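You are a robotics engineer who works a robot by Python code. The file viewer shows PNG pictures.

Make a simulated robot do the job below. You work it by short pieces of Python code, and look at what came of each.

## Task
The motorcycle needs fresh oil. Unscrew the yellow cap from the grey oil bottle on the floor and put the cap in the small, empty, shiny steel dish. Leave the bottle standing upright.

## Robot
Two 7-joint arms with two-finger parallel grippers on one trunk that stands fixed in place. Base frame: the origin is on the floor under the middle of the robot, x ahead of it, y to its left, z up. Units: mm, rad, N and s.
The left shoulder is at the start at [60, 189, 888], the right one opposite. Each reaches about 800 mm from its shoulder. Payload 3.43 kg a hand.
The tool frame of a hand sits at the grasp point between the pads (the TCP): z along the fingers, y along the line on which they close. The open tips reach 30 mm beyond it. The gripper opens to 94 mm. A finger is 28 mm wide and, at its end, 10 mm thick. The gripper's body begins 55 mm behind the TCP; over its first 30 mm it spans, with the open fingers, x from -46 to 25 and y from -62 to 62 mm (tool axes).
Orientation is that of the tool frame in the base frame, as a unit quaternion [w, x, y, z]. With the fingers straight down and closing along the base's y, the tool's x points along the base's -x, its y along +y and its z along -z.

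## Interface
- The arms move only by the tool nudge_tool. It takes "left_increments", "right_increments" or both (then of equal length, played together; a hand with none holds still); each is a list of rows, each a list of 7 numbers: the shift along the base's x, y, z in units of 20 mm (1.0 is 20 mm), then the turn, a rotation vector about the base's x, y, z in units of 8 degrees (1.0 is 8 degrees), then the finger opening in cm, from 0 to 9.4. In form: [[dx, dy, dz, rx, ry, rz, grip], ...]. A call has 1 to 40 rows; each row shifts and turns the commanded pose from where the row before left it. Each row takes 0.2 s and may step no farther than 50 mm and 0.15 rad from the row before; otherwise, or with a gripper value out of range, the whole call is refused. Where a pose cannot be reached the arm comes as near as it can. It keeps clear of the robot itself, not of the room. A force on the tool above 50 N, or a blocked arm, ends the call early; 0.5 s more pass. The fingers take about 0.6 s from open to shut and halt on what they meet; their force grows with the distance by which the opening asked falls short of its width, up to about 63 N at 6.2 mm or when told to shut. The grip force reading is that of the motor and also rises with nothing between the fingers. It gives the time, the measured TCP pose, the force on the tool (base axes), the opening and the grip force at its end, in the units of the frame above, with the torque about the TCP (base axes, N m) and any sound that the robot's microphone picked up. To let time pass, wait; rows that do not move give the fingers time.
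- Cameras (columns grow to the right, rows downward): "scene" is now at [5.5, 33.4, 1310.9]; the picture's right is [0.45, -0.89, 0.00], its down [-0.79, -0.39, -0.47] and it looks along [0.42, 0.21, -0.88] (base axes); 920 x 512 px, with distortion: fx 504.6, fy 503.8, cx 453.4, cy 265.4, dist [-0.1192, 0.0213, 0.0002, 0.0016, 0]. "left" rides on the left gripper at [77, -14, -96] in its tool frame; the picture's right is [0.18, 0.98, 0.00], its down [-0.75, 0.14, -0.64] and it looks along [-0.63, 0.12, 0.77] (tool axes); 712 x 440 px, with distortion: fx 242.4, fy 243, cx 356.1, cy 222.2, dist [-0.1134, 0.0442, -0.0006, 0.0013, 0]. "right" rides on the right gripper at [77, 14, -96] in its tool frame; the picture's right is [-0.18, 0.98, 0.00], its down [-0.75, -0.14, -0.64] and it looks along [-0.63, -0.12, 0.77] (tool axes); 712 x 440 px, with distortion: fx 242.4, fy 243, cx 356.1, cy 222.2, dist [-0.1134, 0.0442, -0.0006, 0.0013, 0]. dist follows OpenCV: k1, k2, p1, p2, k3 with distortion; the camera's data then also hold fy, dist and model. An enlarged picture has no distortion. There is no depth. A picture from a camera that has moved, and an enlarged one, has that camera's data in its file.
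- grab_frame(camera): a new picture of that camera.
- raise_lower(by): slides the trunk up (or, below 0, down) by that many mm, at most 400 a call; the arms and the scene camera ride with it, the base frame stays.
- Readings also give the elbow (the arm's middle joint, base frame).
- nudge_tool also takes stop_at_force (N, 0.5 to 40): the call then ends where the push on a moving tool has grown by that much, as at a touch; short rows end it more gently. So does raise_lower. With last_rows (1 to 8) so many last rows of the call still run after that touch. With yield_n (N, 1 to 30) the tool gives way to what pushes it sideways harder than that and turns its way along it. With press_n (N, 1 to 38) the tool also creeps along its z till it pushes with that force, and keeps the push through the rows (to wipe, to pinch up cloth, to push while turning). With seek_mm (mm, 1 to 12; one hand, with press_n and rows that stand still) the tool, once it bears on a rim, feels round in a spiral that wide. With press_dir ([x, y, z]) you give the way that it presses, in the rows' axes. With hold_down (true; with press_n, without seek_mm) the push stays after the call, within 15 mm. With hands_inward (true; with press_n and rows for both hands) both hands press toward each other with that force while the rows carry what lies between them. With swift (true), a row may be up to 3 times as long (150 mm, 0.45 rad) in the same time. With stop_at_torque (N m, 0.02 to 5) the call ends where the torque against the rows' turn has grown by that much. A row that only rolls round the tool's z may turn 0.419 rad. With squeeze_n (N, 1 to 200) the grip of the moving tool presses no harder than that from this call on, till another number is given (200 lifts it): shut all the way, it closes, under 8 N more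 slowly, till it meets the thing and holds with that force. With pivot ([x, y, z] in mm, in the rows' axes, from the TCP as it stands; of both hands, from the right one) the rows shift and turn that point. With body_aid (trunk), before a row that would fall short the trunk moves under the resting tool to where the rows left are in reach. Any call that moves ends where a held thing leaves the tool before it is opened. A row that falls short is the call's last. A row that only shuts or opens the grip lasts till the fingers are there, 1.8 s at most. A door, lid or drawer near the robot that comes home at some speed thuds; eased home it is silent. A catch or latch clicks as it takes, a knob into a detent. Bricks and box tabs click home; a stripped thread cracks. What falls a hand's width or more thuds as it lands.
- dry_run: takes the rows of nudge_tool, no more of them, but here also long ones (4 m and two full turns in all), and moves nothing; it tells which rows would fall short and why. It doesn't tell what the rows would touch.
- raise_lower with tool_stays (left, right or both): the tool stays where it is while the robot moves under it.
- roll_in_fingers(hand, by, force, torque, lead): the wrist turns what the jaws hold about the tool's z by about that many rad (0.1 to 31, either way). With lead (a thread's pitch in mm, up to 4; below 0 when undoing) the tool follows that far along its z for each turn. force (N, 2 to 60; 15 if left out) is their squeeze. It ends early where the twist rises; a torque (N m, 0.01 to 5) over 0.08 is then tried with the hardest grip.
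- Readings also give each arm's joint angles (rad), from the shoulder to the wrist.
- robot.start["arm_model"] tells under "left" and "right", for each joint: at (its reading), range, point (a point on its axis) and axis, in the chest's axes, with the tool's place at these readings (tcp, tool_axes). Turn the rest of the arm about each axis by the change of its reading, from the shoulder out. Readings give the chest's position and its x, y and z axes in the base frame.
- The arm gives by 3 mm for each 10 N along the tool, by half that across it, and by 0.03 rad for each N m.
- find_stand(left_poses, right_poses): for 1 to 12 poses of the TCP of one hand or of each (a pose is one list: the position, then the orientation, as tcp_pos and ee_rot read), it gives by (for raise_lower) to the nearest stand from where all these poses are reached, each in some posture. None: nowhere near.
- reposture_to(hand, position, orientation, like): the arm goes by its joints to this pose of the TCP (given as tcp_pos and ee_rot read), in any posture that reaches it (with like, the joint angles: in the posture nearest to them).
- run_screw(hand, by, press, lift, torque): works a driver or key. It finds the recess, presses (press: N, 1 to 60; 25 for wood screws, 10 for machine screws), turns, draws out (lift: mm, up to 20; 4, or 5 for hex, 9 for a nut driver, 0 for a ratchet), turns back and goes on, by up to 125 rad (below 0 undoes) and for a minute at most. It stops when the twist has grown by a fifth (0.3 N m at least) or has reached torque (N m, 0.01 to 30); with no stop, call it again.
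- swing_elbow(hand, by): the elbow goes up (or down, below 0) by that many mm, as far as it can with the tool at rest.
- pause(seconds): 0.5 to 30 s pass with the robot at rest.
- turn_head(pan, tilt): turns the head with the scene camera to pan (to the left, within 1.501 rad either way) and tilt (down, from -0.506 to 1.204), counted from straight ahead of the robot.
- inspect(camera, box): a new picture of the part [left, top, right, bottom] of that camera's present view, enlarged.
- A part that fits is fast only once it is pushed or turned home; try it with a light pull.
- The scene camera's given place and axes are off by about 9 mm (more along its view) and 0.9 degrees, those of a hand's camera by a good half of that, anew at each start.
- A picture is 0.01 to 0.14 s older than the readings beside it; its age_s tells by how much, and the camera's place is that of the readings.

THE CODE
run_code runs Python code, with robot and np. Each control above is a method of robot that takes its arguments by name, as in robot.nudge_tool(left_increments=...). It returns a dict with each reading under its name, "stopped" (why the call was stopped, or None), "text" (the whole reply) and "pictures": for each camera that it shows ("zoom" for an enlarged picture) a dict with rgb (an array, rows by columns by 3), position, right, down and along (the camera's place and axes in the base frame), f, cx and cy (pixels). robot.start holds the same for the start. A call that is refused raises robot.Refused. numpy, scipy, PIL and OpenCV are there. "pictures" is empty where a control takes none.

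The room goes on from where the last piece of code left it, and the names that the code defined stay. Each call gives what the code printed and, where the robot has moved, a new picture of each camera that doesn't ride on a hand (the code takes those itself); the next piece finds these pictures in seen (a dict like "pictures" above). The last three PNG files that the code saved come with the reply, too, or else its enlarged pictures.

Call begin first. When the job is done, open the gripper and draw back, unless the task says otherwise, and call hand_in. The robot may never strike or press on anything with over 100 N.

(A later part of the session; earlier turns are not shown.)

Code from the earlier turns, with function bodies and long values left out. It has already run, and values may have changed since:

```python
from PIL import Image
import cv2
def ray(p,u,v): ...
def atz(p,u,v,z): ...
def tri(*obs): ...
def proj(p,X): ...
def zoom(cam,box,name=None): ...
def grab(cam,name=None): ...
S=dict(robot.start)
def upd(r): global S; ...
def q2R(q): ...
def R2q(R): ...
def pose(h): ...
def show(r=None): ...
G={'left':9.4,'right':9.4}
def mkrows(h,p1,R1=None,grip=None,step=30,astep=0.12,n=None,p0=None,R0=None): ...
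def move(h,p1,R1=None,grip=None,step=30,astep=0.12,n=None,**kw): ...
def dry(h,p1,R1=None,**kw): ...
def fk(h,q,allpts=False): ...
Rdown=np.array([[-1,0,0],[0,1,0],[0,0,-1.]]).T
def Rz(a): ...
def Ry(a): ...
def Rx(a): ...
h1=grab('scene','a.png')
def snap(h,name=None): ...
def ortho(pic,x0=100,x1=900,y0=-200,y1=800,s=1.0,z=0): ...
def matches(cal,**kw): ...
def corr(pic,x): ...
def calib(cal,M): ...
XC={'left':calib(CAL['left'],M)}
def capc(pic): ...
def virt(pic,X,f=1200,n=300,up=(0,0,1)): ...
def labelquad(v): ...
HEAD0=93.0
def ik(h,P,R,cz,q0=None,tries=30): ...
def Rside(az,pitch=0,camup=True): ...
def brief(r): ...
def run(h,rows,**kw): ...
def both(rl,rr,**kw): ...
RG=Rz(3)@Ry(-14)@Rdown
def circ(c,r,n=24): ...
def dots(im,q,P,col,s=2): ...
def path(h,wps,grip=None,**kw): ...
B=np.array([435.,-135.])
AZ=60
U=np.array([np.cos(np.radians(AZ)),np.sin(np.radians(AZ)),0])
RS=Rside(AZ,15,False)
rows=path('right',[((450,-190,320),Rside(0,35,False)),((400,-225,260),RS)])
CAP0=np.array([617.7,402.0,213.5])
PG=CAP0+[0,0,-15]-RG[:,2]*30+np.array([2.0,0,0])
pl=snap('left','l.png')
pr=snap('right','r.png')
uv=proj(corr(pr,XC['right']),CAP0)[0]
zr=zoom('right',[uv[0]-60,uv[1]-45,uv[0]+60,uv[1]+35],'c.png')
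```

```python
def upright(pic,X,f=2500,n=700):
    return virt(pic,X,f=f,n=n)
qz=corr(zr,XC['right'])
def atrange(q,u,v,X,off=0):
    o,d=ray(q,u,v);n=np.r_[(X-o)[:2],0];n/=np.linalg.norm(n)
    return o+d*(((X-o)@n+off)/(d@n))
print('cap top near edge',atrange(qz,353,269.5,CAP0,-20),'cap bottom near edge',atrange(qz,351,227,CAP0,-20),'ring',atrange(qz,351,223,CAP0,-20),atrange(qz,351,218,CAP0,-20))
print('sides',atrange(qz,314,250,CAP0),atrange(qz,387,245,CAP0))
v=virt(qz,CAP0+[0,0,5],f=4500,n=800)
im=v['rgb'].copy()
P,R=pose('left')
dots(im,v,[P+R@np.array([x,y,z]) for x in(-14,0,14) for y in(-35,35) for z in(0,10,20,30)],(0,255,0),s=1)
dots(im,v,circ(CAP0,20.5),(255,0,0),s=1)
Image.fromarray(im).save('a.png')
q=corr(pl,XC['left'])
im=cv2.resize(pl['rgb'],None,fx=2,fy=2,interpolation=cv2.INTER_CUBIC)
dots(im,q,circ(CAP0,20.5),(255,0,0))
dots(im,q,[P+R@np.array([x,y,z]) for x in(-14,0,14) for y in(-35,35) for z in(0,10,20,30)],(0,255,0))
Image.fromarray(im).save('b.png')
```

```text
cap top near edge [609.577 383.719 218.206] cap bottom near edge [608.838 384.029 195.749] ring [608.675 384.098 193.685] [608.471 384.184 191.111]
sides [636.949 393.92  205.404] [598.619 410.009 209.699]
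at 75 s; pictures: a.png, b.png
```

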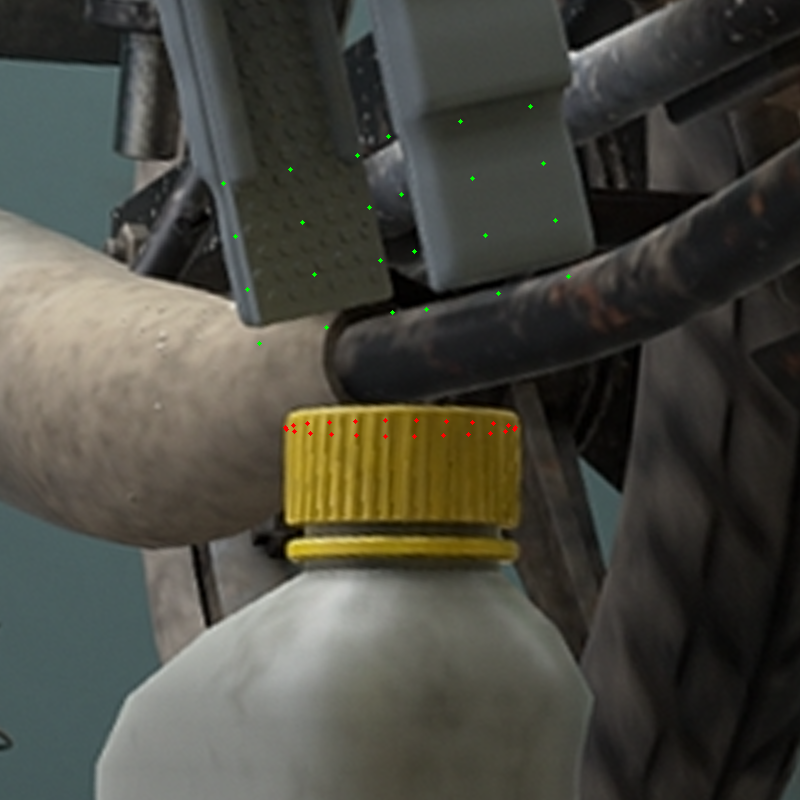

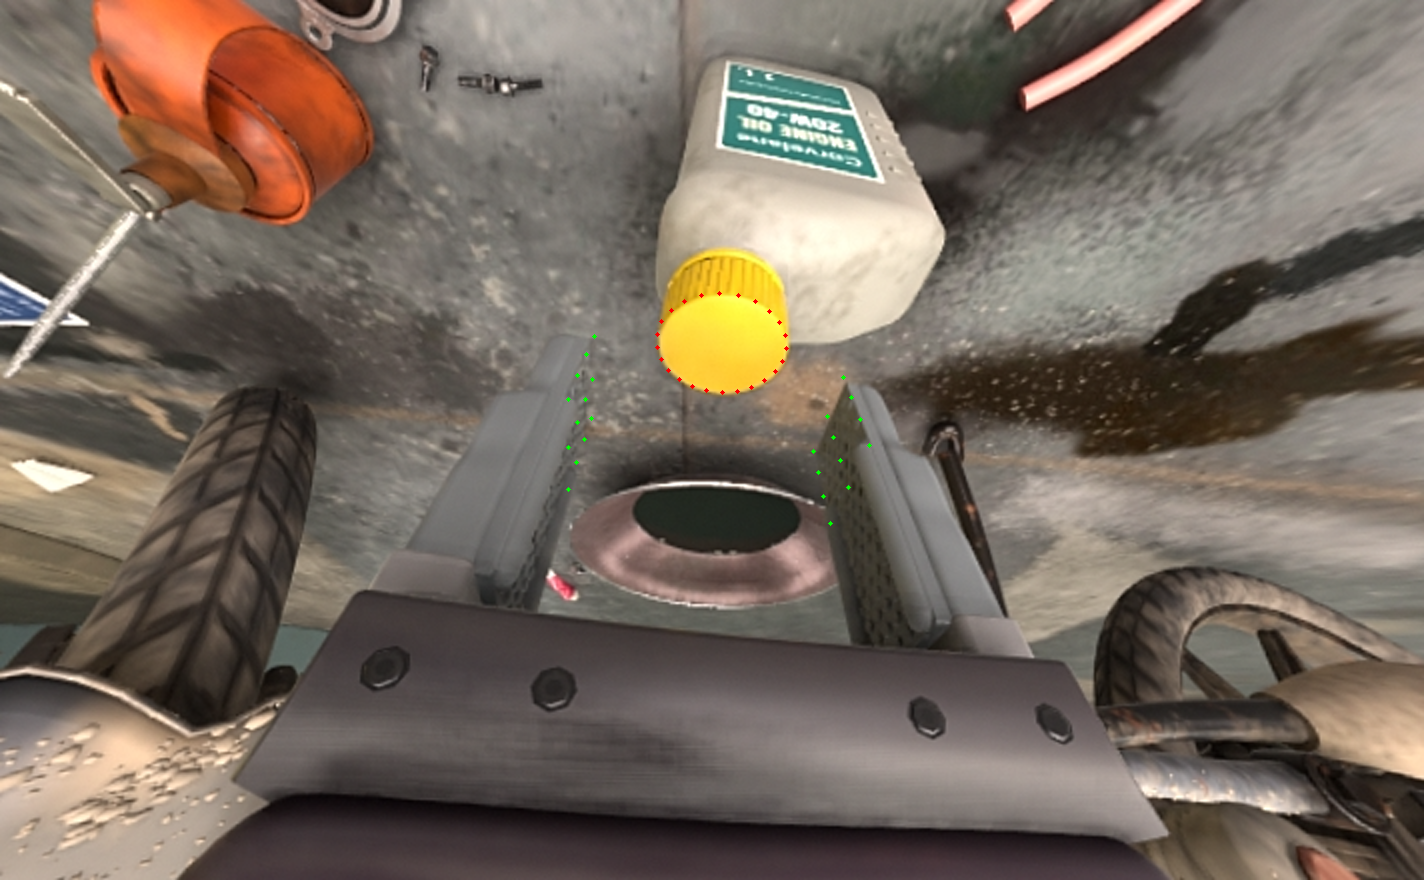

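```python
PG=np.array([612.5,402.0,223.8])
r=move('left',PG,RG,step=10,stop_at_force=8);show()
r=move('left',PG,RG,step=10)
r=run('left',[[0,0,0,0,0,0,5.2]]);show()
def side(X,name,f=4000,cam='right',half=50,n=700):
    pr=grab(cam);uv=proj(corr(pr,XC[cam]),X)[0]
    z=corr(zoom(cam,[max(0,uv[0]-half*1.4),max(0,uv[1]-half),min(712,uv[0]+half*1.4),min(440,uv[1]+half)]),XC[cam])
    v=virt(z,X,f=f,n=n);Image.fromarray(v['rgb']).save(name);return v
side(CAP0,'a.png',half=40);grab('left','l.png');
```

```text
>> ["left joints allow a turn about the tool's z of: [2.443, -3.316]"]
t 76.7 stopped None chest [1.5, 0.9, 515.9]
left [612.8 401.5 224.9] z [ 0.24   0.008 -0.971] y [-0.052  0.999 -0.004] F [0.2, -1.4, 0.3] T [0.0, 0.03, -0.01] open 70.1 gf 0.0 q [0.398, 1.134, 0.431, 0.609, 0.127, 0.742, -0.431] elb [336.7, 305.3, 551.0]
right [ 380.8 -234.1  214.1] z [ 0.487  0.833 -0.264] y [-0.864  0.504 -0.004] F [0.8, -0.9, 0.7] T [0.0, 0.01, -0.01] open 94.1 gf 0.2 q [0.773, 0.871, 1.011, 1.215, -1.827, -1.318, 0.04] elb [247.0, -370.6, 537.3]
>> ["left joints allow a turn about the tool's z of: [2.443, -3.316]"]
>> ["left joints allow a turn about the tool's z of: [2.443, -3.316]"]
t 77.8 stopped None chest [1.5, 0.9, 515.9]
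left [611.9 402.3 223.3] z [ 0.242  0.02  -0.97 ] y [-0.051  0.999  0.008] F [-0.1, -0.8, 0.3] T [0.03, 0.01, 0.02] open 52.0 gf 0.1 q [0.396, 1.131, 0.438, 0.613, 0.117, 0.726, -0.424] elb [336.7, 305.3, 551.0]
right [ 380.8 -234.1  214.1] z [ 0.487  0.833 -0.264] y [-0.864  0.504 -0.004] F [0.9, -0.6, -0.9] T [-0.02, 0.02, 0.02] open 94.1 gf 0.2 q [0.773, 0.871, 1.011, 1.215, -1.827, -1.318, 0.04] elb [247.0, -370.6, 537.3]
at 78 s; pictures: scene, a.png, l.png
```

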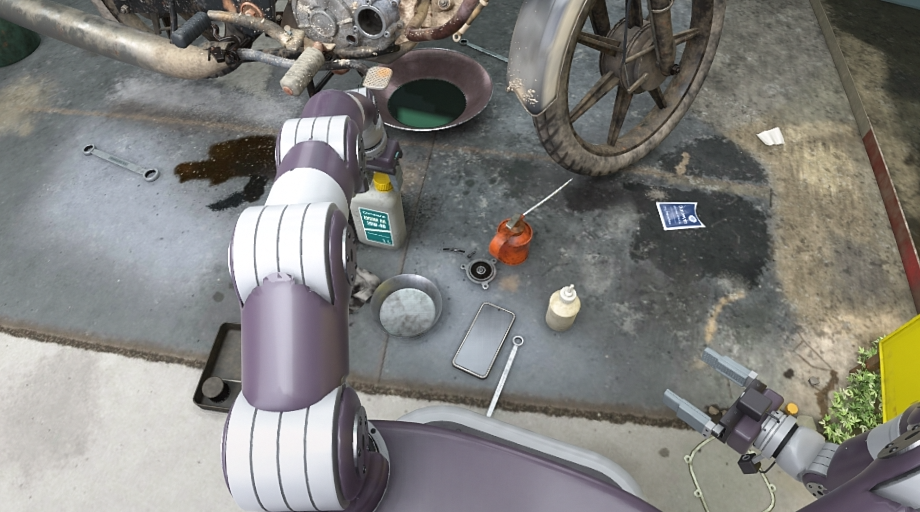

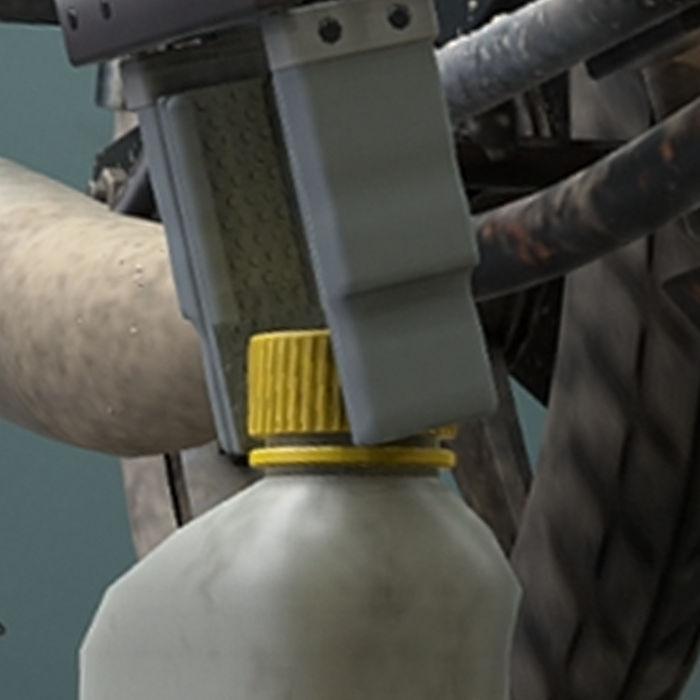

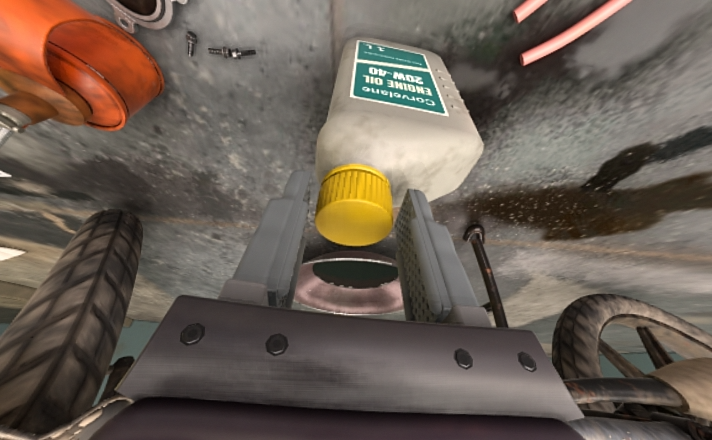

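```python
r=run('left',[[0,0,0,0,0,0,4.4]])
r=run('left',[[0,0,0,0,0,0,0]],squeeze_n=200);r=upd(robot.pause(seconds=0.5));show()
Pg0,Rg0=pose('left');pg0=grab('left')
r=run('left',[[0,0,3/20,0,0,0,0]]*6);r=upd(robot.pause(seconds=1.0));show()
side(CAP0+[0,0,-90],'a.png',f=1800,half=60);pg1=grab('left','l.png');
```

```text
>> ["left joints allow a turn about the tool's z of: [2.443, -3.316]"]
>> ["left joints allow a turn about the tool's z of: [2.443, -3.316]"]
t 79.8 stopped None chest [1.5, 0.9, 515.9]
left [612.2 402.2 223.5] z [ 0.238  0.02  -0.971] y [-0.051  0.999  0.008] F [-0.8, -0.2, 0.2] T [0.01, -0.04, 0.03] open 39.5 gf 63.2 q [0.396, 1.136, 0.435, 0.611, 0.115, 0.731, -0.422] elb [337.4, 306.2, 548.2]
right [ 380.8 -234.1  214.1] z [ 0.487  0.833 -0.264] y [-0.864  0.504 -0.004] F [0.7, -0.7, 1.1] T [0.01, -0.03, -0.01] open 94.1 gf 0.1 q [0.773, 0.871, 1.011, 1.215, -1.827, -1.318, 0.04] elb [247.0, -370.6, 537.3]
>> ["left joints allow a turn about the tool's z of: [2.618, -3.316]"]
t 82.7 stopped None chest [2.0, 1.2, 515.9]
left [611.2 401.2 239.8] z [ 0.242  0.012 -0.97 ] y [-0.05   0.999 -0.   ] F [0.4, 1.0, -8.9] T [-0.26, 0.02, 0.03] open 39.5 gf 62.8 q [0.396, 1.079, 0.447, 0.642, 0.12, 0.744, -0.426] elb [337.2, 302.6, 562.5]
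right [ 380.8 -234.   214.1] z [ 0.487  0.833 -0.264] y [-0.864  0.504 -0.004] F [-0.4, -0.4, 0.5] T [0.02, 0.0, -0.03] open 94.1 gf 0.0 q [0.773, 0.871, 1.011, 1.215, -1.827, -1.318, 0.04] elb [246.4, -371.5, 538.1]
at 83 s; pictures: scene, a.png, l.png
```

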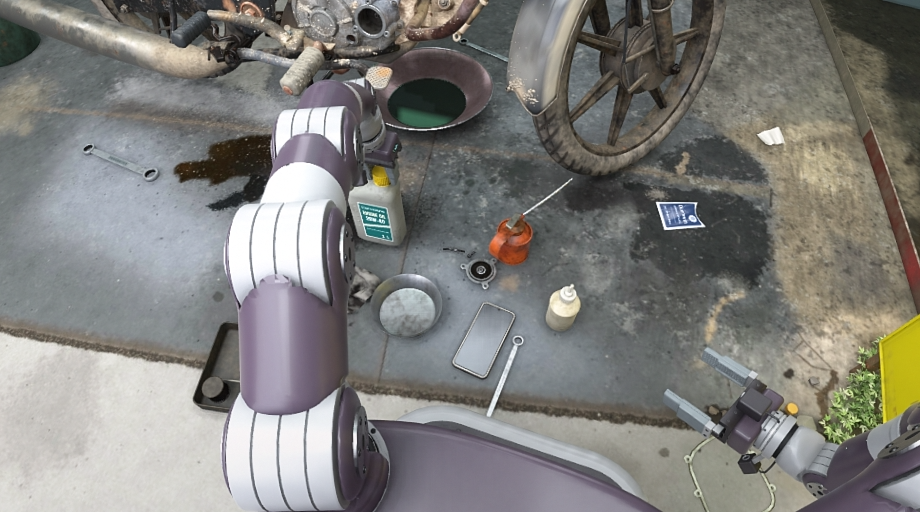

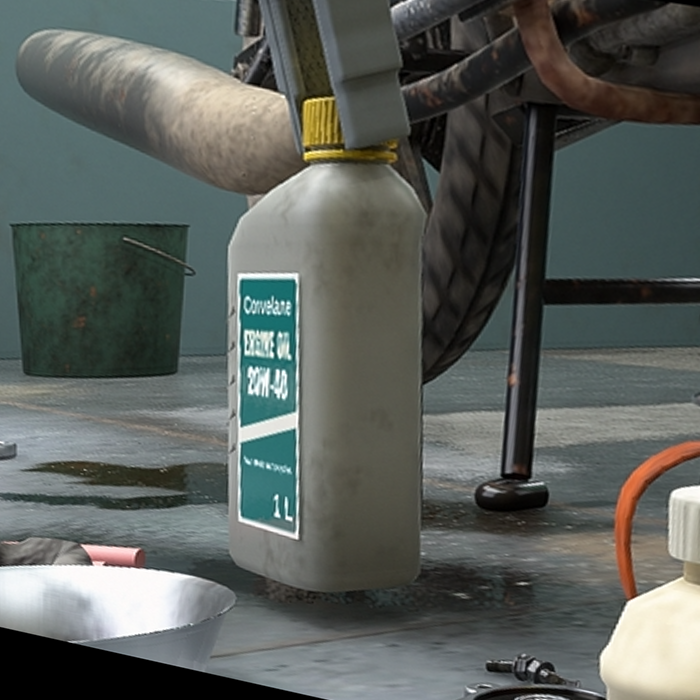

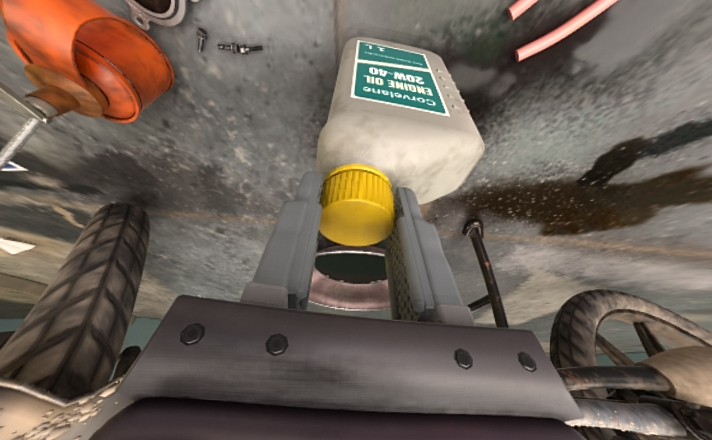

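```python
RB=Rz(AZ-HEAD0)@RG
PB=np.r_[B,0]-Rz(AZ-HEAD0)@(CAP0-Pg0)*[1,1,0]+[0,0,Pg0[2]];print(PB)
r=move('right',(370,-255,180),RS)
rows=path('left',[((605,400,290),RG),((520,340,380),RG),((440,130,385),Rz(-15)@RG),((PB[0]-15,PB[1],385),RB)],step=16,astep=0.05)
print(len(rows),robot.dry_run(left_increments=path('left',[((605,400,290),RG),((520,340,380),RG),((440,130,385),Rz(-15)@RG),((PB[0]-15,PB[1],385),RB),(PB,RB)],step=45))['text'])
```

```text
[ 430.496 -131.837  223.5  ]
>> ["right joints allow a turn about the tool's z of: [2.967, -3.316]"]
45 every row is in reach
at 84 s; pictures: scene
```

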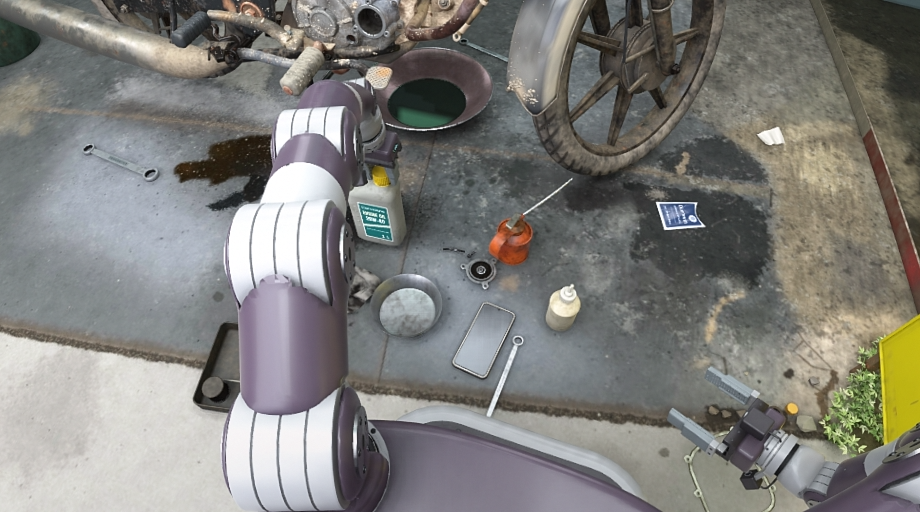

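```python
r=run('left',path('left',[((605,400,295),RG),((520,340,380),RG)],step=12,astep=0.05));show()
if not r['stopped']:
    r=run('left',path('left',[((440,130,385),Rz(-15)@RG),((PB[0]-10,PB[1],385),RB)],step=16,astep=0.05));show()
grab('left','l.png');grab('right','r.png');
```

```text
>> ["left joints allow a turn about the tool's z of: [2.618, -3.316]"]
t 87.4 stopped None chest [1.7, 1.0, 515.9]
left [520.6 341.3 380.8] z [ 0.24   0.012 -0.971] y [-0.05   0.999 -0.   ] F [0.3, -0.6, -8.1] T [-0.27, 0.04, -0.01] open 39.5 gf 62.8 q [0.351, 0.312, 0.703, 1.222, 0.113, 0.672, -0.38] elb [250.9, 257.0, 724.8]
right [ 369.2 -255.7  179.2] z [ 0.48   0.839 -0.258] y [-0.867  0.498  0.005] F [0.5, 1.1, -0.3] T [0.01, -0.02, -0.03] open 94.1 gf 0.0 q [0.845, 1.031, 0.958, 1.094, -1.909, -1.328, 0.059] elb [239.3, -388.6, 499.2]
>> ["left joints allow a turn about the tool's z of: [3.316, -2.618]"]
t 94.9 stopped None chest [0.4, -1.3, 522.7]
left [ 420.9 -131.7  386.8] z [ 0.215 -0.11  -0.97 ] y [0.494 0.869 0.011] F [0.0, 0.7, -7.8] T [-0.23, 0.15, 0.02] open 39.5 gf 63.0 q [-0.754, 0.325, 0.667, 1.265, -0.11, 0.651, 0.314] elb [205.3, 50.0, 730.1]
right [ 369.2 -255.9  179. ] z [ 0.481  0.837 -0.26 ] y [-0.866  0.499  0.004] F [0.9, 0.3, 1.0] T [0.02, 0.02, 0.02] open 94.1 gf 0.0 q [0.845, 1.054, 0.953, 1.079, -1.908, -1.328, 0.058] elb [239.3, -388.6, 499.2]
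at 95 s; pictures: scene, l.png, r.png
```

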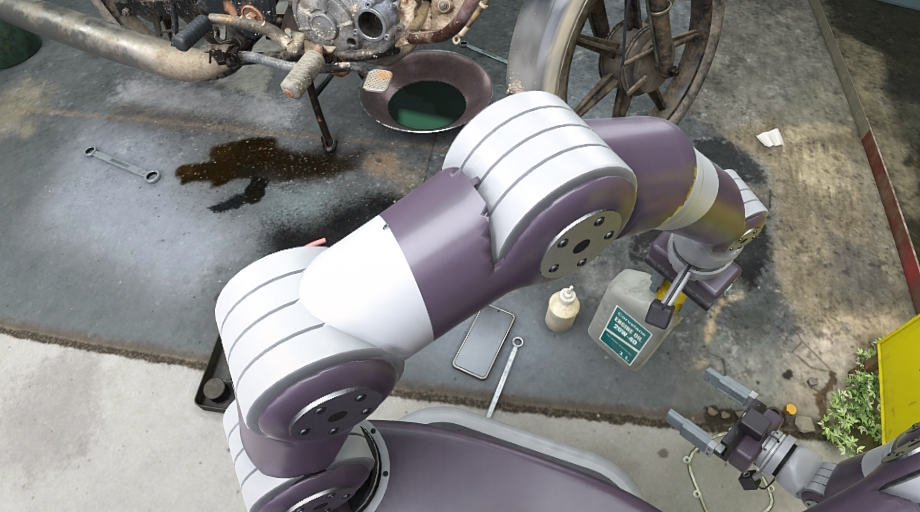

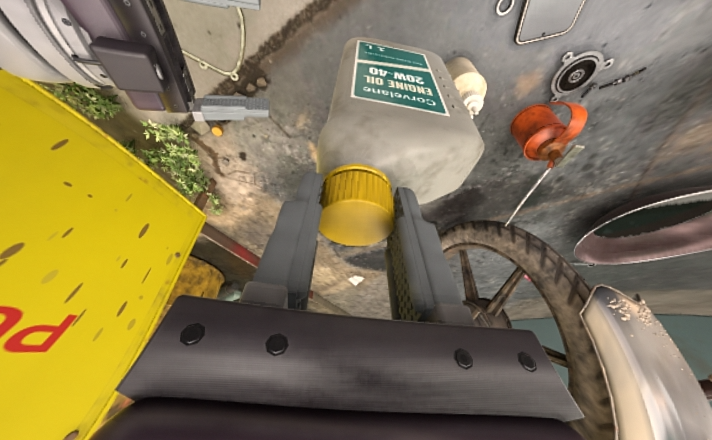

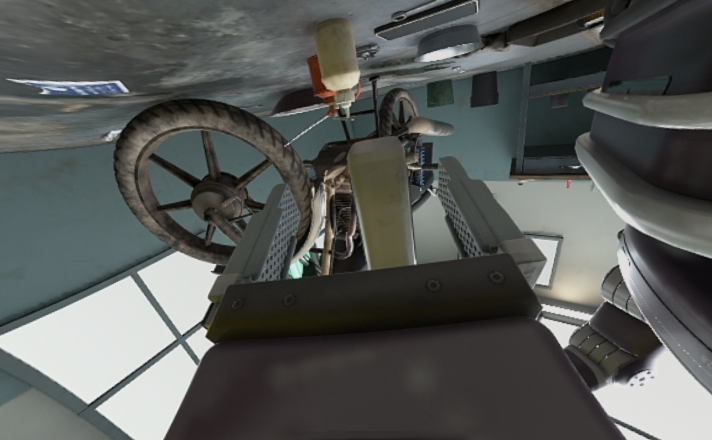

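```python
PB[0]=427;PB[1]=-134
r=move('left',(PB[0],PB[1],238),RB,step=14);show()
grab('left','l.png')
r=move('left',(PB[0],PB[1],216),RB,step=1.5,stop_at_force=6);r=upd(robot.pause(seconds=1.0));show()
grab('right','r.png');
```

```text
>> ["left joints allow a turn about the tool's z of: [3.316, -2.618]"]
t 97.7 stopped None chest [0.9, -0.8, 527.4]
left [ 427.5 -133.7  235.7] z [ 0.207 -0.123 -0.97 ] y [ 0.5    0.866 -0.003] F [0.1, -0.1, -7.7] T [-0.17, 0.17, 0.01] open 39.5 gf 62.8 q [-0.742, 0.667, 0.752, 1.133, -0.141, 0.351, 0.342] elb [253.0, 14.0, 641.4]
right [ 369.2 -255.9  179.1] z [ 0.481  0.837 -0.26 ] y [-0.866  0.499  0.004] F [-0.1, 0.2, 0.0] T [0.01, 0.0, 0.02] open 94.1 gf 0.2 q [0.845, 1.075, 0.948, 1.063, -1.908, -1.328, 0.058] elb [239.3, -388.6, 499.2]
>> ["left joints allow a turn about the tool's z of: [3.316, -2.618]", "stopped in row 13 (left hand): the force on the tool changed by as much as was asked; the commanded pose now lies on the row's line, as far along as the tool got"]
STOP stopped in row 13 (left hand): the force on the tool changed by as much as was asked; the commanded pose now lies on the row's line, as far along as the tool got
t 101.9 stopped None chest [0.9, -0.8, 527.4]
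left [ 428.2 -134.1  222.5] z [ 0.209 -0.124 -0.97 ] y [ 0.502  0.865 -0.002] F [0.7, 0.1, -8.8] T [-0.18, 0.18, -0.04] open 39.5 gf 62.7 q [-0.742, 0.7, 0.757, 1.114, -0.157, 0.332, 0.358] elb [253.9, 8.3, 630.0]
right [ 369.2 -255.9  179. ] z [ 0.482  0.837 -0.259] y [-0.866  0.501  0.006] F [0.2, -0.5, -0.1] T [-0.04, 0.02, 0.0] open 94.1 gf 0.0 q [0.845, 1.075, 0.948, 1.063, -1.908, -1.328, 0.058] elb [234.2, -390.0, 502.1]
at 102 s; pictures: scene, l.png, r.png
```

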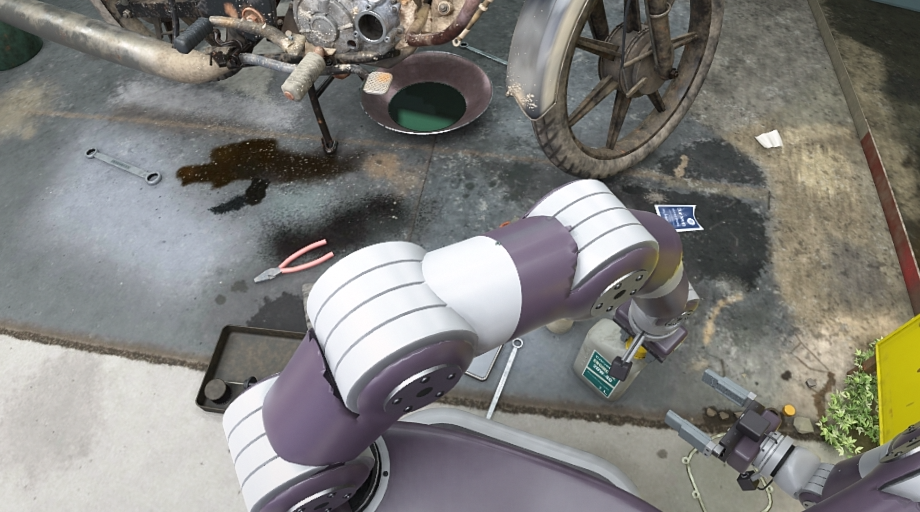

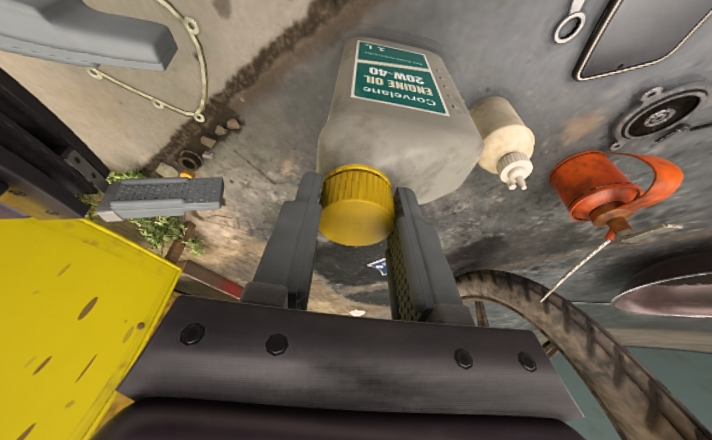

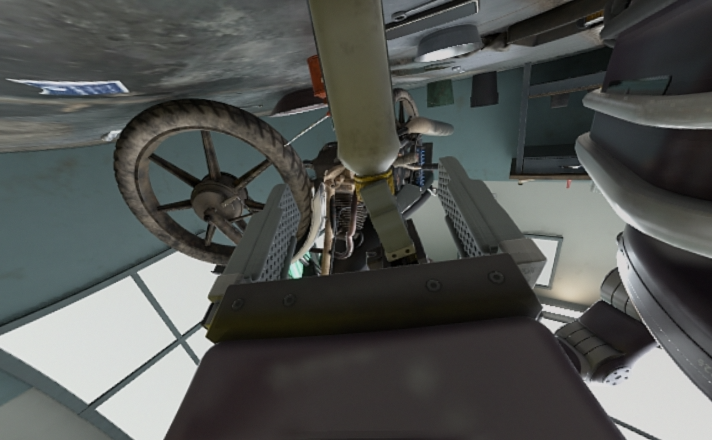

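```python
def zero(h,n=3): return [[0,0,0,0,0,0,G[h]]]*n
for i in range(4):
    r=run('left',[[0,0,-0.8/20,0,0,0,0]]+zero('left'))
    print(S['left_tcp_pos'],S['left_ft_force'],S['left_wrist_torque'])
    if S['left_ft_force'][2]>-2.5:break
Pb0,Rb0=pose('left')
if S['left_ft_force'][2]>-2.5:
    r=run('left',[[0,0,0,0,0,0,4.4]]);r=run('left',[[0,0,0,0,0,0,6.4]]);show()
    r=move('left',Pb0+[0,0,45],RB,step=15)
    pl=snap('left','l.png');pr=snap('right','r.png')
```

```text
>> ["left joints allow a turn about the tool's z of: [3.316, -2.618]"]
[428.3, -135.1, 223.7] [-0.2, -1.0, -5.6] [-0.15, 0.18, 0.0]
>> ["left joints allow a turn about the tool's z of: [3.316, -2.618]"]
[428.0, -135.0, 223.6] [-0.2, -2.2, -3.3] [-0.18, 0.13, 0.01]
>> ["left joints allow a turn about the tool's z of: [3.316, -2.618]"]
[427.9, -134.9, 223.6] [-0.9, -1.9, -3.3] [-0.2, 0.11, 0.0]
>> ["left joints allow a turn about the tool's z of: [3.316, -2.618]"]
[427.5, -134.4, 222.7] [-1.3, -2.1, 1.0] [-0.05, 0.09, 0.02]
>> ["left joints allow a turn about the tool's z of: [3.316, -2.618]"]
>> ["left joints allow a turn about the tool's z of: [3.316, -2.618]"]
t 107.7 stopped None chest [0.5, -0.7, 527.4]
left [ 427.5 -133.8  221.9] z [ 0.208 -0.12  -0.971] y [0.504 0.864 0.001] F [0.4, 0.8, 0.6] T [-0.03, 0.02, 0.0] open 63.6 gf 0.0 q [-0.742, 0.702, 0.756, 1.114, -0.154, 0.335, 0.354] elb [255.0, 9.0, 631.2]
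right [ 369.1 -255.9  179.1] z [ 0.481  0.839 -0.257] y [-0.867  0.498  0.004] F [-0.4, 0.0, -0.2] T [0.04, 0.0, -0.01] open 94.1 gf 0.0 q [0.845, 1.077, 0.946, 1.061, -1.908, -1.328, 0.058] elb [234.2, -390.0, 502.1]
>> ["left joints allow a turn about the tool's z of: [3.316, -2.618]"]
at 111 s; pictures: scene, l.png, r.png
```

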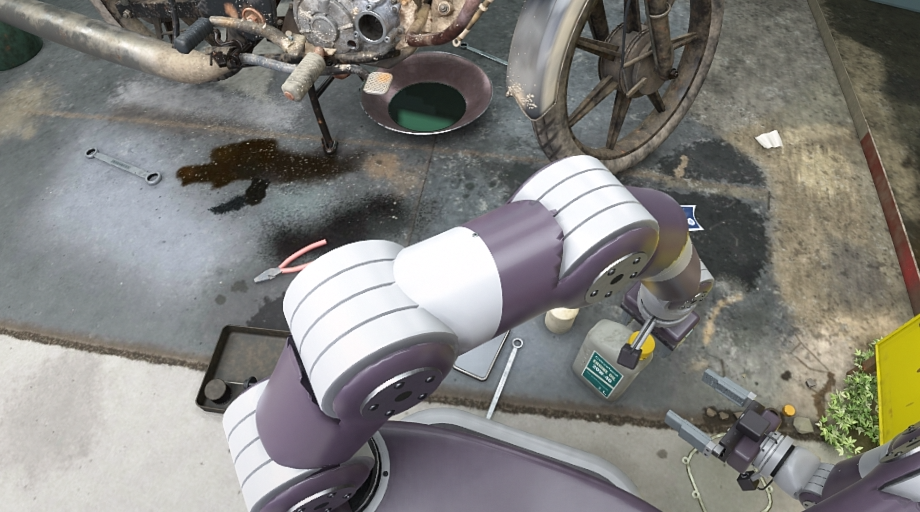

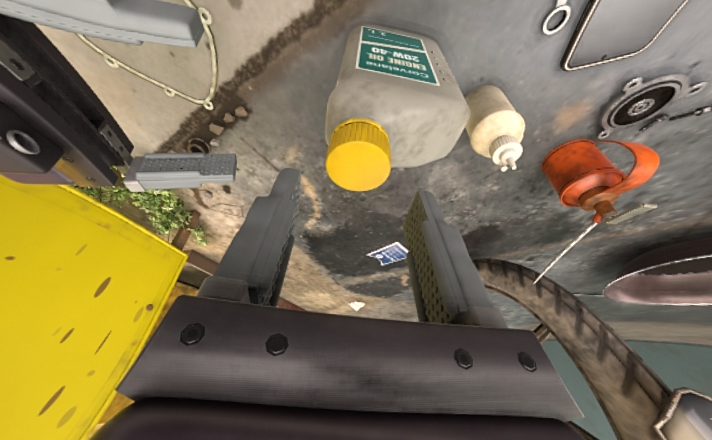

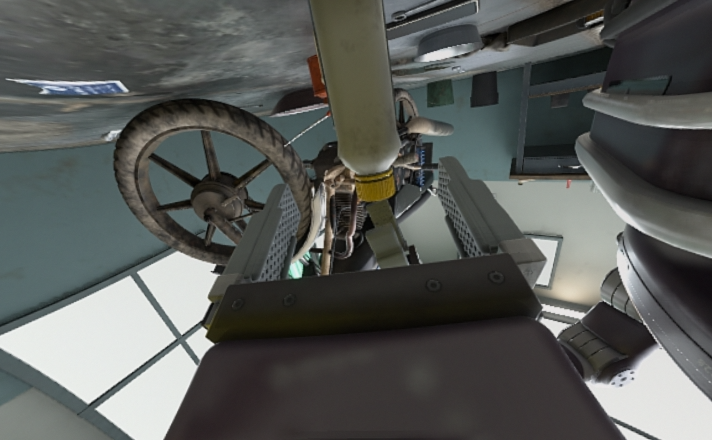

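```python
def capfit(v,X,r=20.5):
    m=capc(v);ys,xs=np.nonzero(m)
    w=xs.max()-xs.min()+1; cx=(xs.max()+xs.min())/2
    o,d=ray(v,cx,ys.min()); return (v,cx,ys.min()+w/2*abs(d[2]))
views=[corr(pl,XC['left'])]
for P,R in [((425,-130,310),Rz(-30)@Rdown),((400,-100,310),Rz(-60)@Rdown),((420,-160,310),Rz(0)@Rdown)]:
    r=move('left',P,R,step=20);views.append(corr(snap('left'),XC['left']))
r=move('right',np.r_[B,105]-U*95+[-4,-2,0],RS,step=15);pr=snap('right','r.png');show()
CAP1=np.r_[B,213]
V=[virt(q,CAP1,f=700,n=260) for q in views]
print(tri(*[capfit(v,CAP1) for v in V]))
V=[virt(q,CAP1+U*25+[0,0,-90],f=650,n=600) for q in views]
def labelquad(v):
    hsv=cv2.cvtColor(v['rgb'],cv2.COLOR_RGB2HSV)
    m=((hsv[...,0]>70)&(hsv[...,0]<100)&(hsv[...,1]>70)).astype(np.uint8)
    m=cv2.morphologyEx(m,cv2.MORPH_CLOSE,np.ones((21,21),np.uint8))
    n,l,st,ce=cv2.connectedComponentsWithStats(m)
    k=1+np.argmax(st[1:,4])
    h=cv2.convexHull(np.argwhere(l==k)[:,::-1].astype(np.float32))
    for e in np.arange(1,20,.5):
        a=cv2.approxPolyDP(h,e,True)[:,0]
        if len(a)==4:break
    a=a[np.argsort(a[:,1])];t=a[:2][np.argsort(a[:2,0])];b=a[2:][np.argsort(a[2:,0])]
    return np.r_[t,b]
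Q=[labelquad(v) for v in V]
for k in range(4): print(tri(*[(v,*q[k]) for v,q in zip(V,Q) if len(q)==4]))
Image.fromarray(np.vstack([np.hstack([V[i]['rgb'] for i in ii]) for ii in((0,1),(2,3))])).save('a.png')
```

```text
>> ["left joints allow a turn about the tool's z of: [3.142, -2.793]"]
>> ["left joints allow a turn about the tool's z of: [2.618, -3.316]"]
>> ["left joints allow a turn about the tool's z of: [3.665, -2.094]"]
>> ["right joints allow a turn about the tool's z of: [2.967, -3.316]"]
t 118.9 stopped None chest [1.0, -0.4, 532.1]
left [ 422.1 -157.9  309.2] z [-0.004  0.002 -1.   ] y [0.002 1.    0.002] F [-0.1, -0.7, -0.8] T [-0.03, 0.0, 0.0] open 63.6 gf 0.0 q [-0.764, 0.763, 0.49, 1.019, 0.002, 0.869, 0.763] elb [256.9, -0.7, 662.2]
right [ 384.2 -216.2  106.1] z [ 0.485  0.835 -0.261] y [-0.865  0.503 -0.   ] F [-0.2, 0.2, -0.2] T [-0.01, -0.01, 0.0] open 94.1 gf 0.0 q [0.728, 1.408, 0.862, 0.838, -1.78, -1.314, 0.031] elb [248.5, -357.5, 429.5]
(array([ 430.1, -138.1,  215.6]), [0.9, 1.1, 1.0, 0.3])
Traceback (most recent call last):
  File "code27", line 26, in <module>
    Q=[labelquad(v) for v in V]
       ~~~~~~~~~^^^
  File "code27", line 19, in labelquad
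    k=1+np.argmax(st[1:,4])
        ~~~~~~~~~^^^^^^^^^^
ValueError: attempt to get argmax of an empty sequence
at 119 s; pictures: scene, r.png
```

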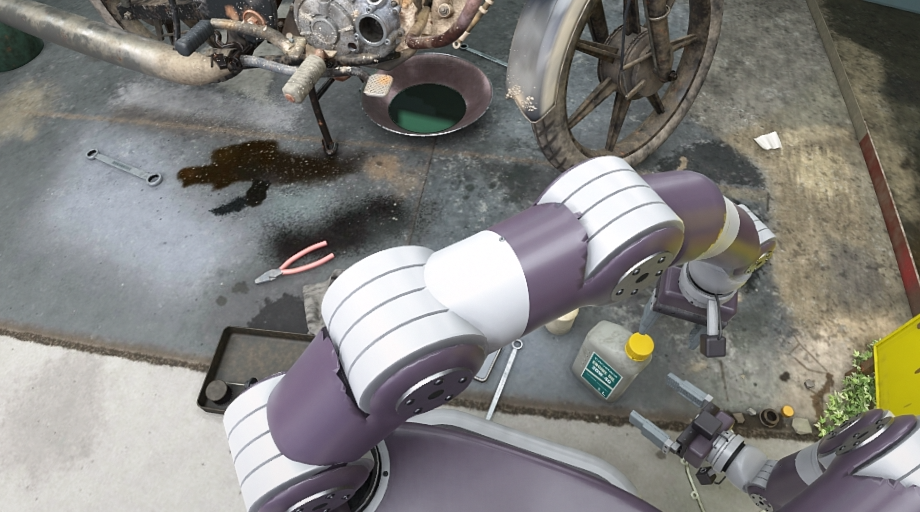

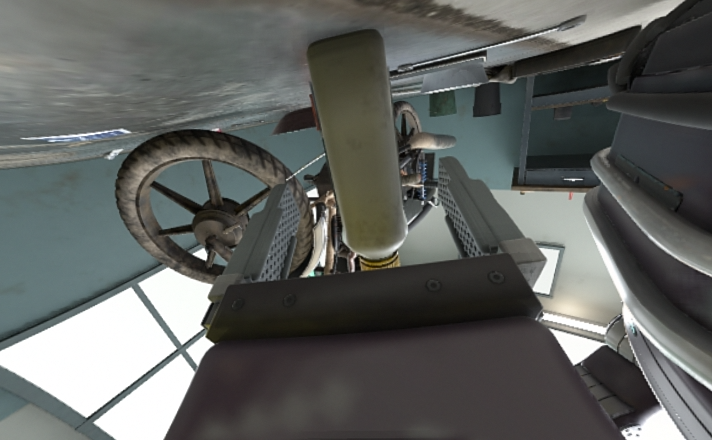

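```python
CAP1=np.array([431,-137.5,213])
def body(cap,az,z,near=27,far=82,ht=31):
    u=np.array([np.cos(np.radians(az)),np.sin(np.radians(az)),0]);w=np.array([-u[1],u[0],0]);c=np.r_[cap[:2],z]
    return [c+u*a+w*b for a in np.linspace(-near,far,12) for b in(-ht,ht)]+[c+u*a+w*b for a in(-near,far) for b in np.linspace(-ht,ht,7)]
ims=[]
for v in V:
    im=v['rgb'].copy();dots(im,v,body(CAP1,60,158),(255,0,0),1);dots(im,v,circ(CAP1,20.5),(0,0,255),1);dots(im,v,body(CAP1,60,5),(0,255,0),1);ims.append(im)
Image.fromarray(np.vstack([np.hstack(ims[:2]),np.hstack(ims[2:])])).save('a.png')
q=corr(pr,XC['right']);im=cv2.resize(pr['rgb'],None,fx=2,fy=2,interpolation=cv2.INTER_CUBIC)
dots(im,q,body(CAP1,60,158),(255,0,0));dots(im,q,body(CAP1,60,3),(0,255,0))
P,R=pose('right');dots(im,q,[P+R@np.array([x,y,z]) for x in(-14,0,14) for y in(-47,47) for z in(0,10,20,30)],(0,255,255))
Image.fromarray(im).save('b.png')
```

```text
at 119 s; pictures: a.png, b.png
```

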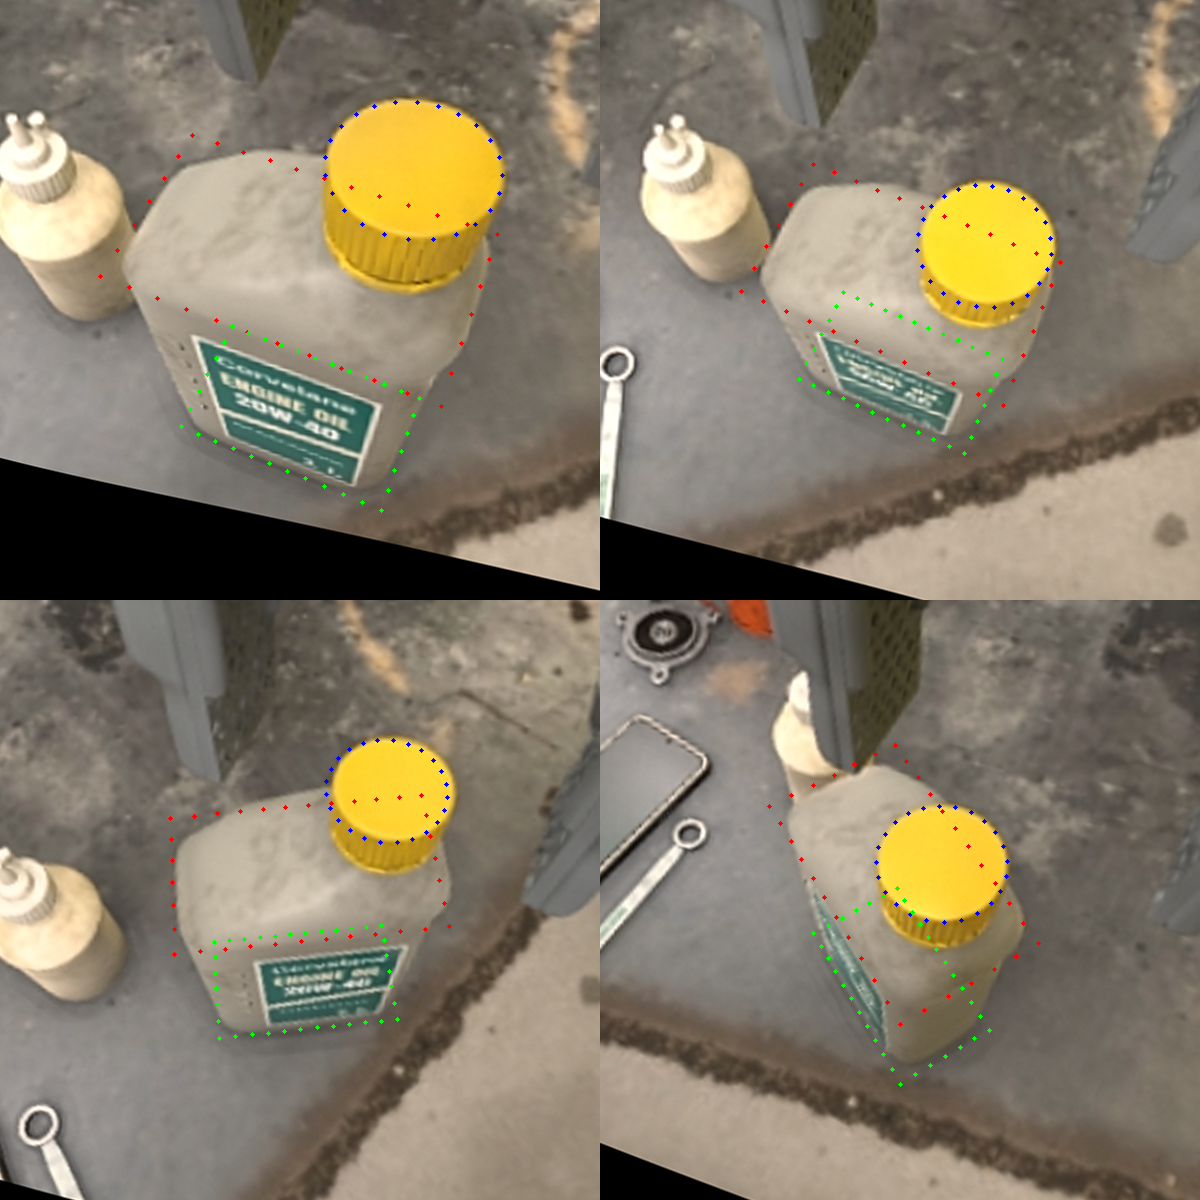

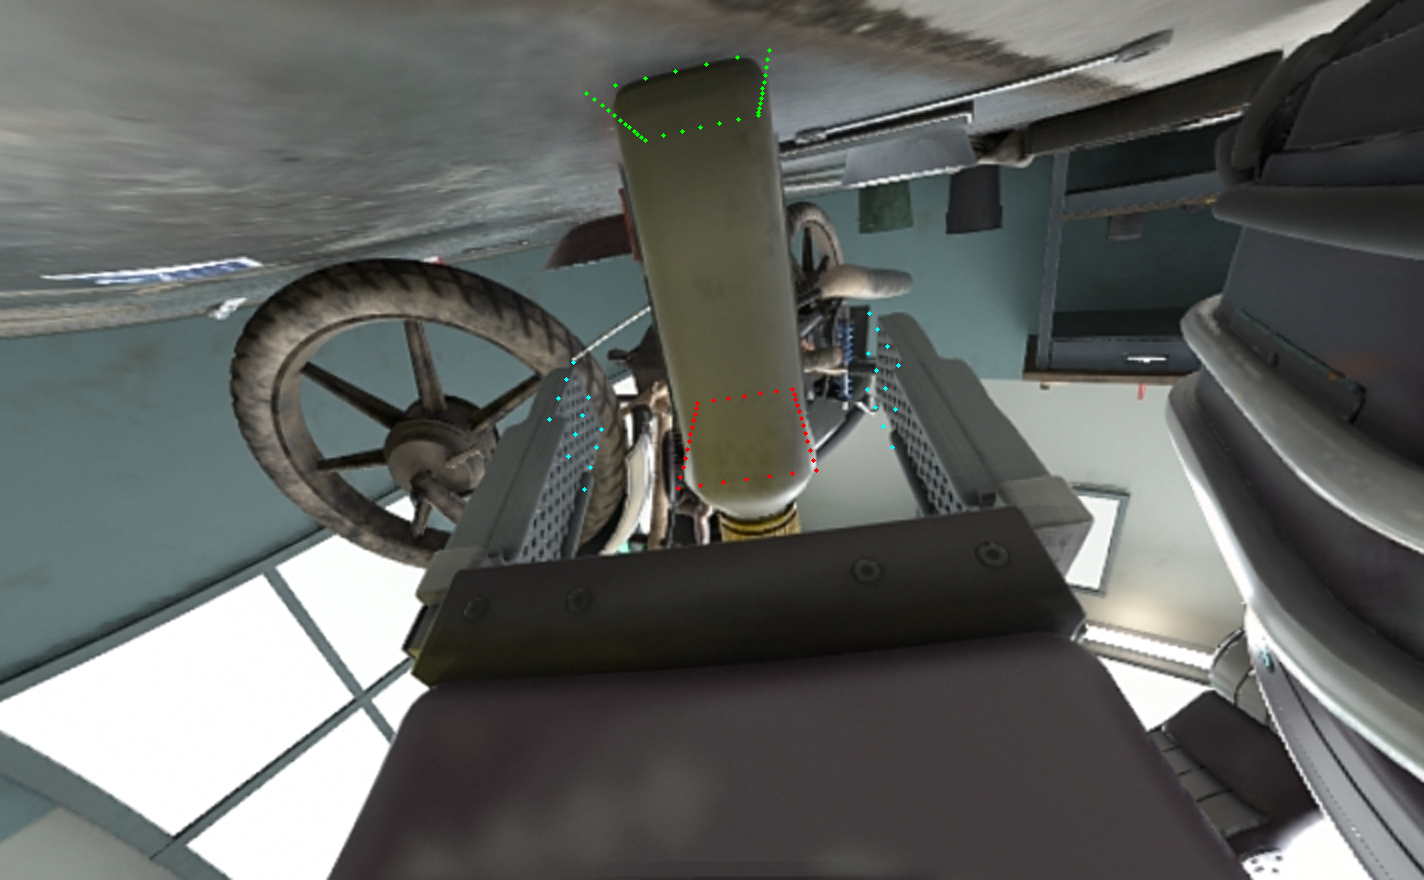

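```python
PR=np.r_[CAP1[:2],105]+U*4
r=move('left',(428,-137,300),Rz(-30)@Rdown,step=20)
r=move('right',PR-U*70,RS,step=10)
r=move('right',PR,RS,step=6,stop_at_force=3);show()
grab('left','l.png');grab('right','r.png');
```

```text
>> ["left joints allow a turn about the tool's z of: [3.142, -2.793]"]
>> ["right joints allow a turn about the tool's z of: [3.142, -3.316]"]
>> ["right joints allow a turn about the tool's z of: [3.142, -3.316]"]
t 124.6 stopped None chest [1.2, -0.2, 532.1]
left [ 427.7 -136.5  302.3] z [-0.001 -0.002 -1.   ] y [ 0.499  0.867 -0.002] F [0.3, 1.0, -1.1] T [-0.02, 0.02, 0.0] open 63.6 gf 0.0 q [-0.726, 0.733, 0.525, 1.066, 0.002, 0.815, 0.202] elb [258.0, 12.0, 666.2]
right [ 434.5 -136.3  105.9] z [ 0.486  0.836 -0.254] y [-0.865  0.502 -0.003] F [-0.1, -0.4, 0.4] T [0.0, 0.02, 0.01] open 94.1 gf 0.0 q [0.407, 1.419, 0.864, 0.822, -1.459, -1.309, 0.033] elb [294.0, -287.0, 428.5]
at 125 s; pictures: scene, l.png, r.png
```

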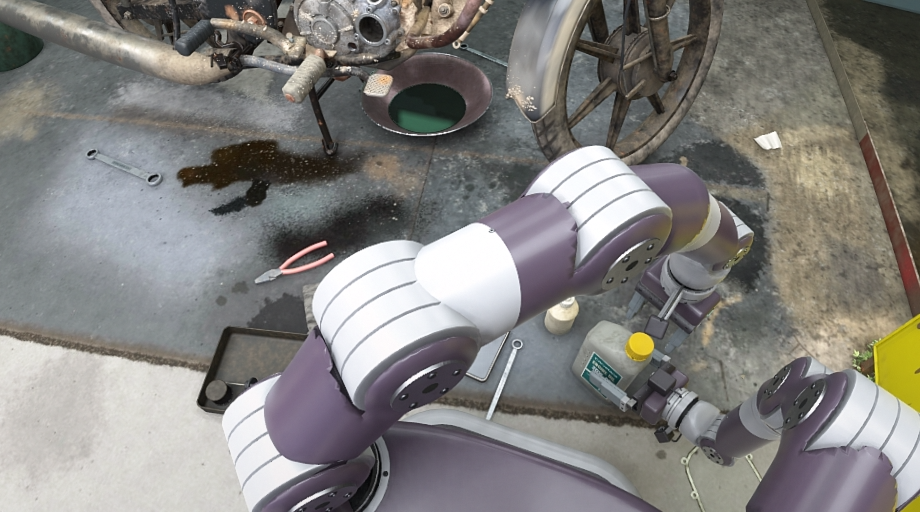

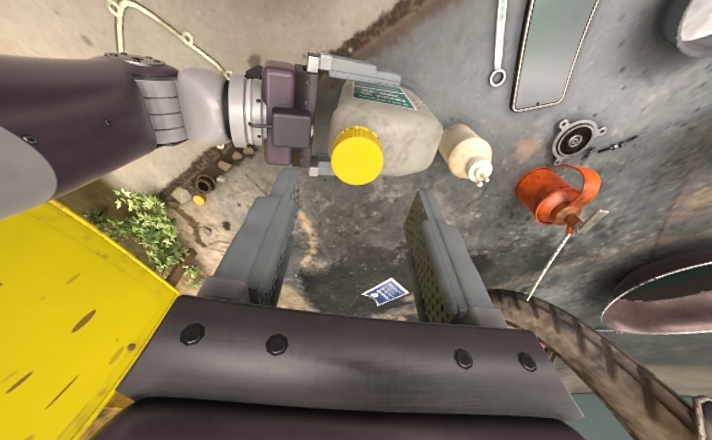

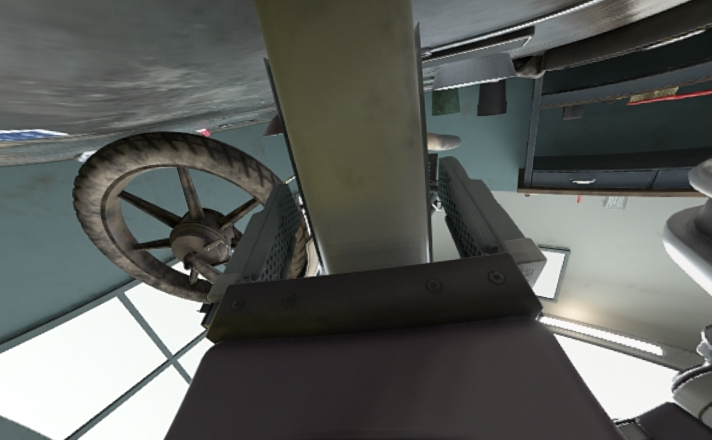

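```python
W=np.array([-U[1],U[0],0])
r=move('right',pose('right')[0]+W*1.5,RS)
r=run('right',[[0,0,0,0,0,0,7.2]]);show()
r=run('right',[[0,0,0,0,0,0,0]],squeeze_n=45);r=upd(robot.pause(seconds=1.0));show()
pl=snap('left','l.png')
q=corr(pl,XC['left']);v=virt(q,CAP1,f=900,n=400);o=capfit(v,CAP1);print(atz(v,o[1],o[2],213))
```

```text
>> ["right joints allow a turn about the tool's z of: [3.142, -3.316]"]
>> ["right joints allow a turn about the tool's z of: [3.142, -3.316]"]
t 125.7 stopped None chest [1.2, -0.2, 532.1]
left [ 427.7 -136.5  302.3] z [-0.001 -0.002 -1.   ] y [ 0.499  0.867 -0.002] F [0.2, 0.3, 0.6] T [-0.02, 0.0, 0.0] open 63.6 gf 0.0 q [-0.726, 0.733, 0.525, 1.065, 0.002, 0.815, 0.202] elb [258.0, 12.0, 666.2]
right [ 433.9 -135.6  105.3] z [ 0.483  0.834 -0.267] y [-0.865  0.501 -0.001] F [-0.1, 0.2, -0.6] T [0.0, -0.02, -0.02] open 72.2 gf 0.1 q [0.403, 1.398, 0.876, 0.84, -1.456, -1.299, 0.026] elb [296.0, -289.4, 433.1]
>> ["right joints allow a turn about the tool's z of: [3.142, -3.316]"]
t 127.9 stopped None chest [1.1, -0.2, 532.1]
left [ 427.7 -136.5  302.3] z [-0.001 -0.002 -1.   ] y [ 0.499  0.867 -0.002] F [0.4, 0.2, -1.0] T [0.03, -0.01, 0.04] open 63.6 gf 0.1 q [-0.726, 0.733, 0.525, 1.065, 0.002, 0.815, 0.202] elb [258.0, 12.0, 666.2]
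right [ 432.5 -134.7  104.4] z [ 0.484  0.835 -0.26 ] y [-0.865  0.502  0.001] F [-0.3, 1.2, 0.8] T [0.02, 0.13, 0.01] open 64.5 gf 38.0 q [0.405, 1.408, 0.871, 0.833, -1.457, -1.306, 0.028] elb [295.3, -287.1, 425.8]
[ 431.555 -139.057  213.   ]
at 128 s; pictures: scene, l.png
```

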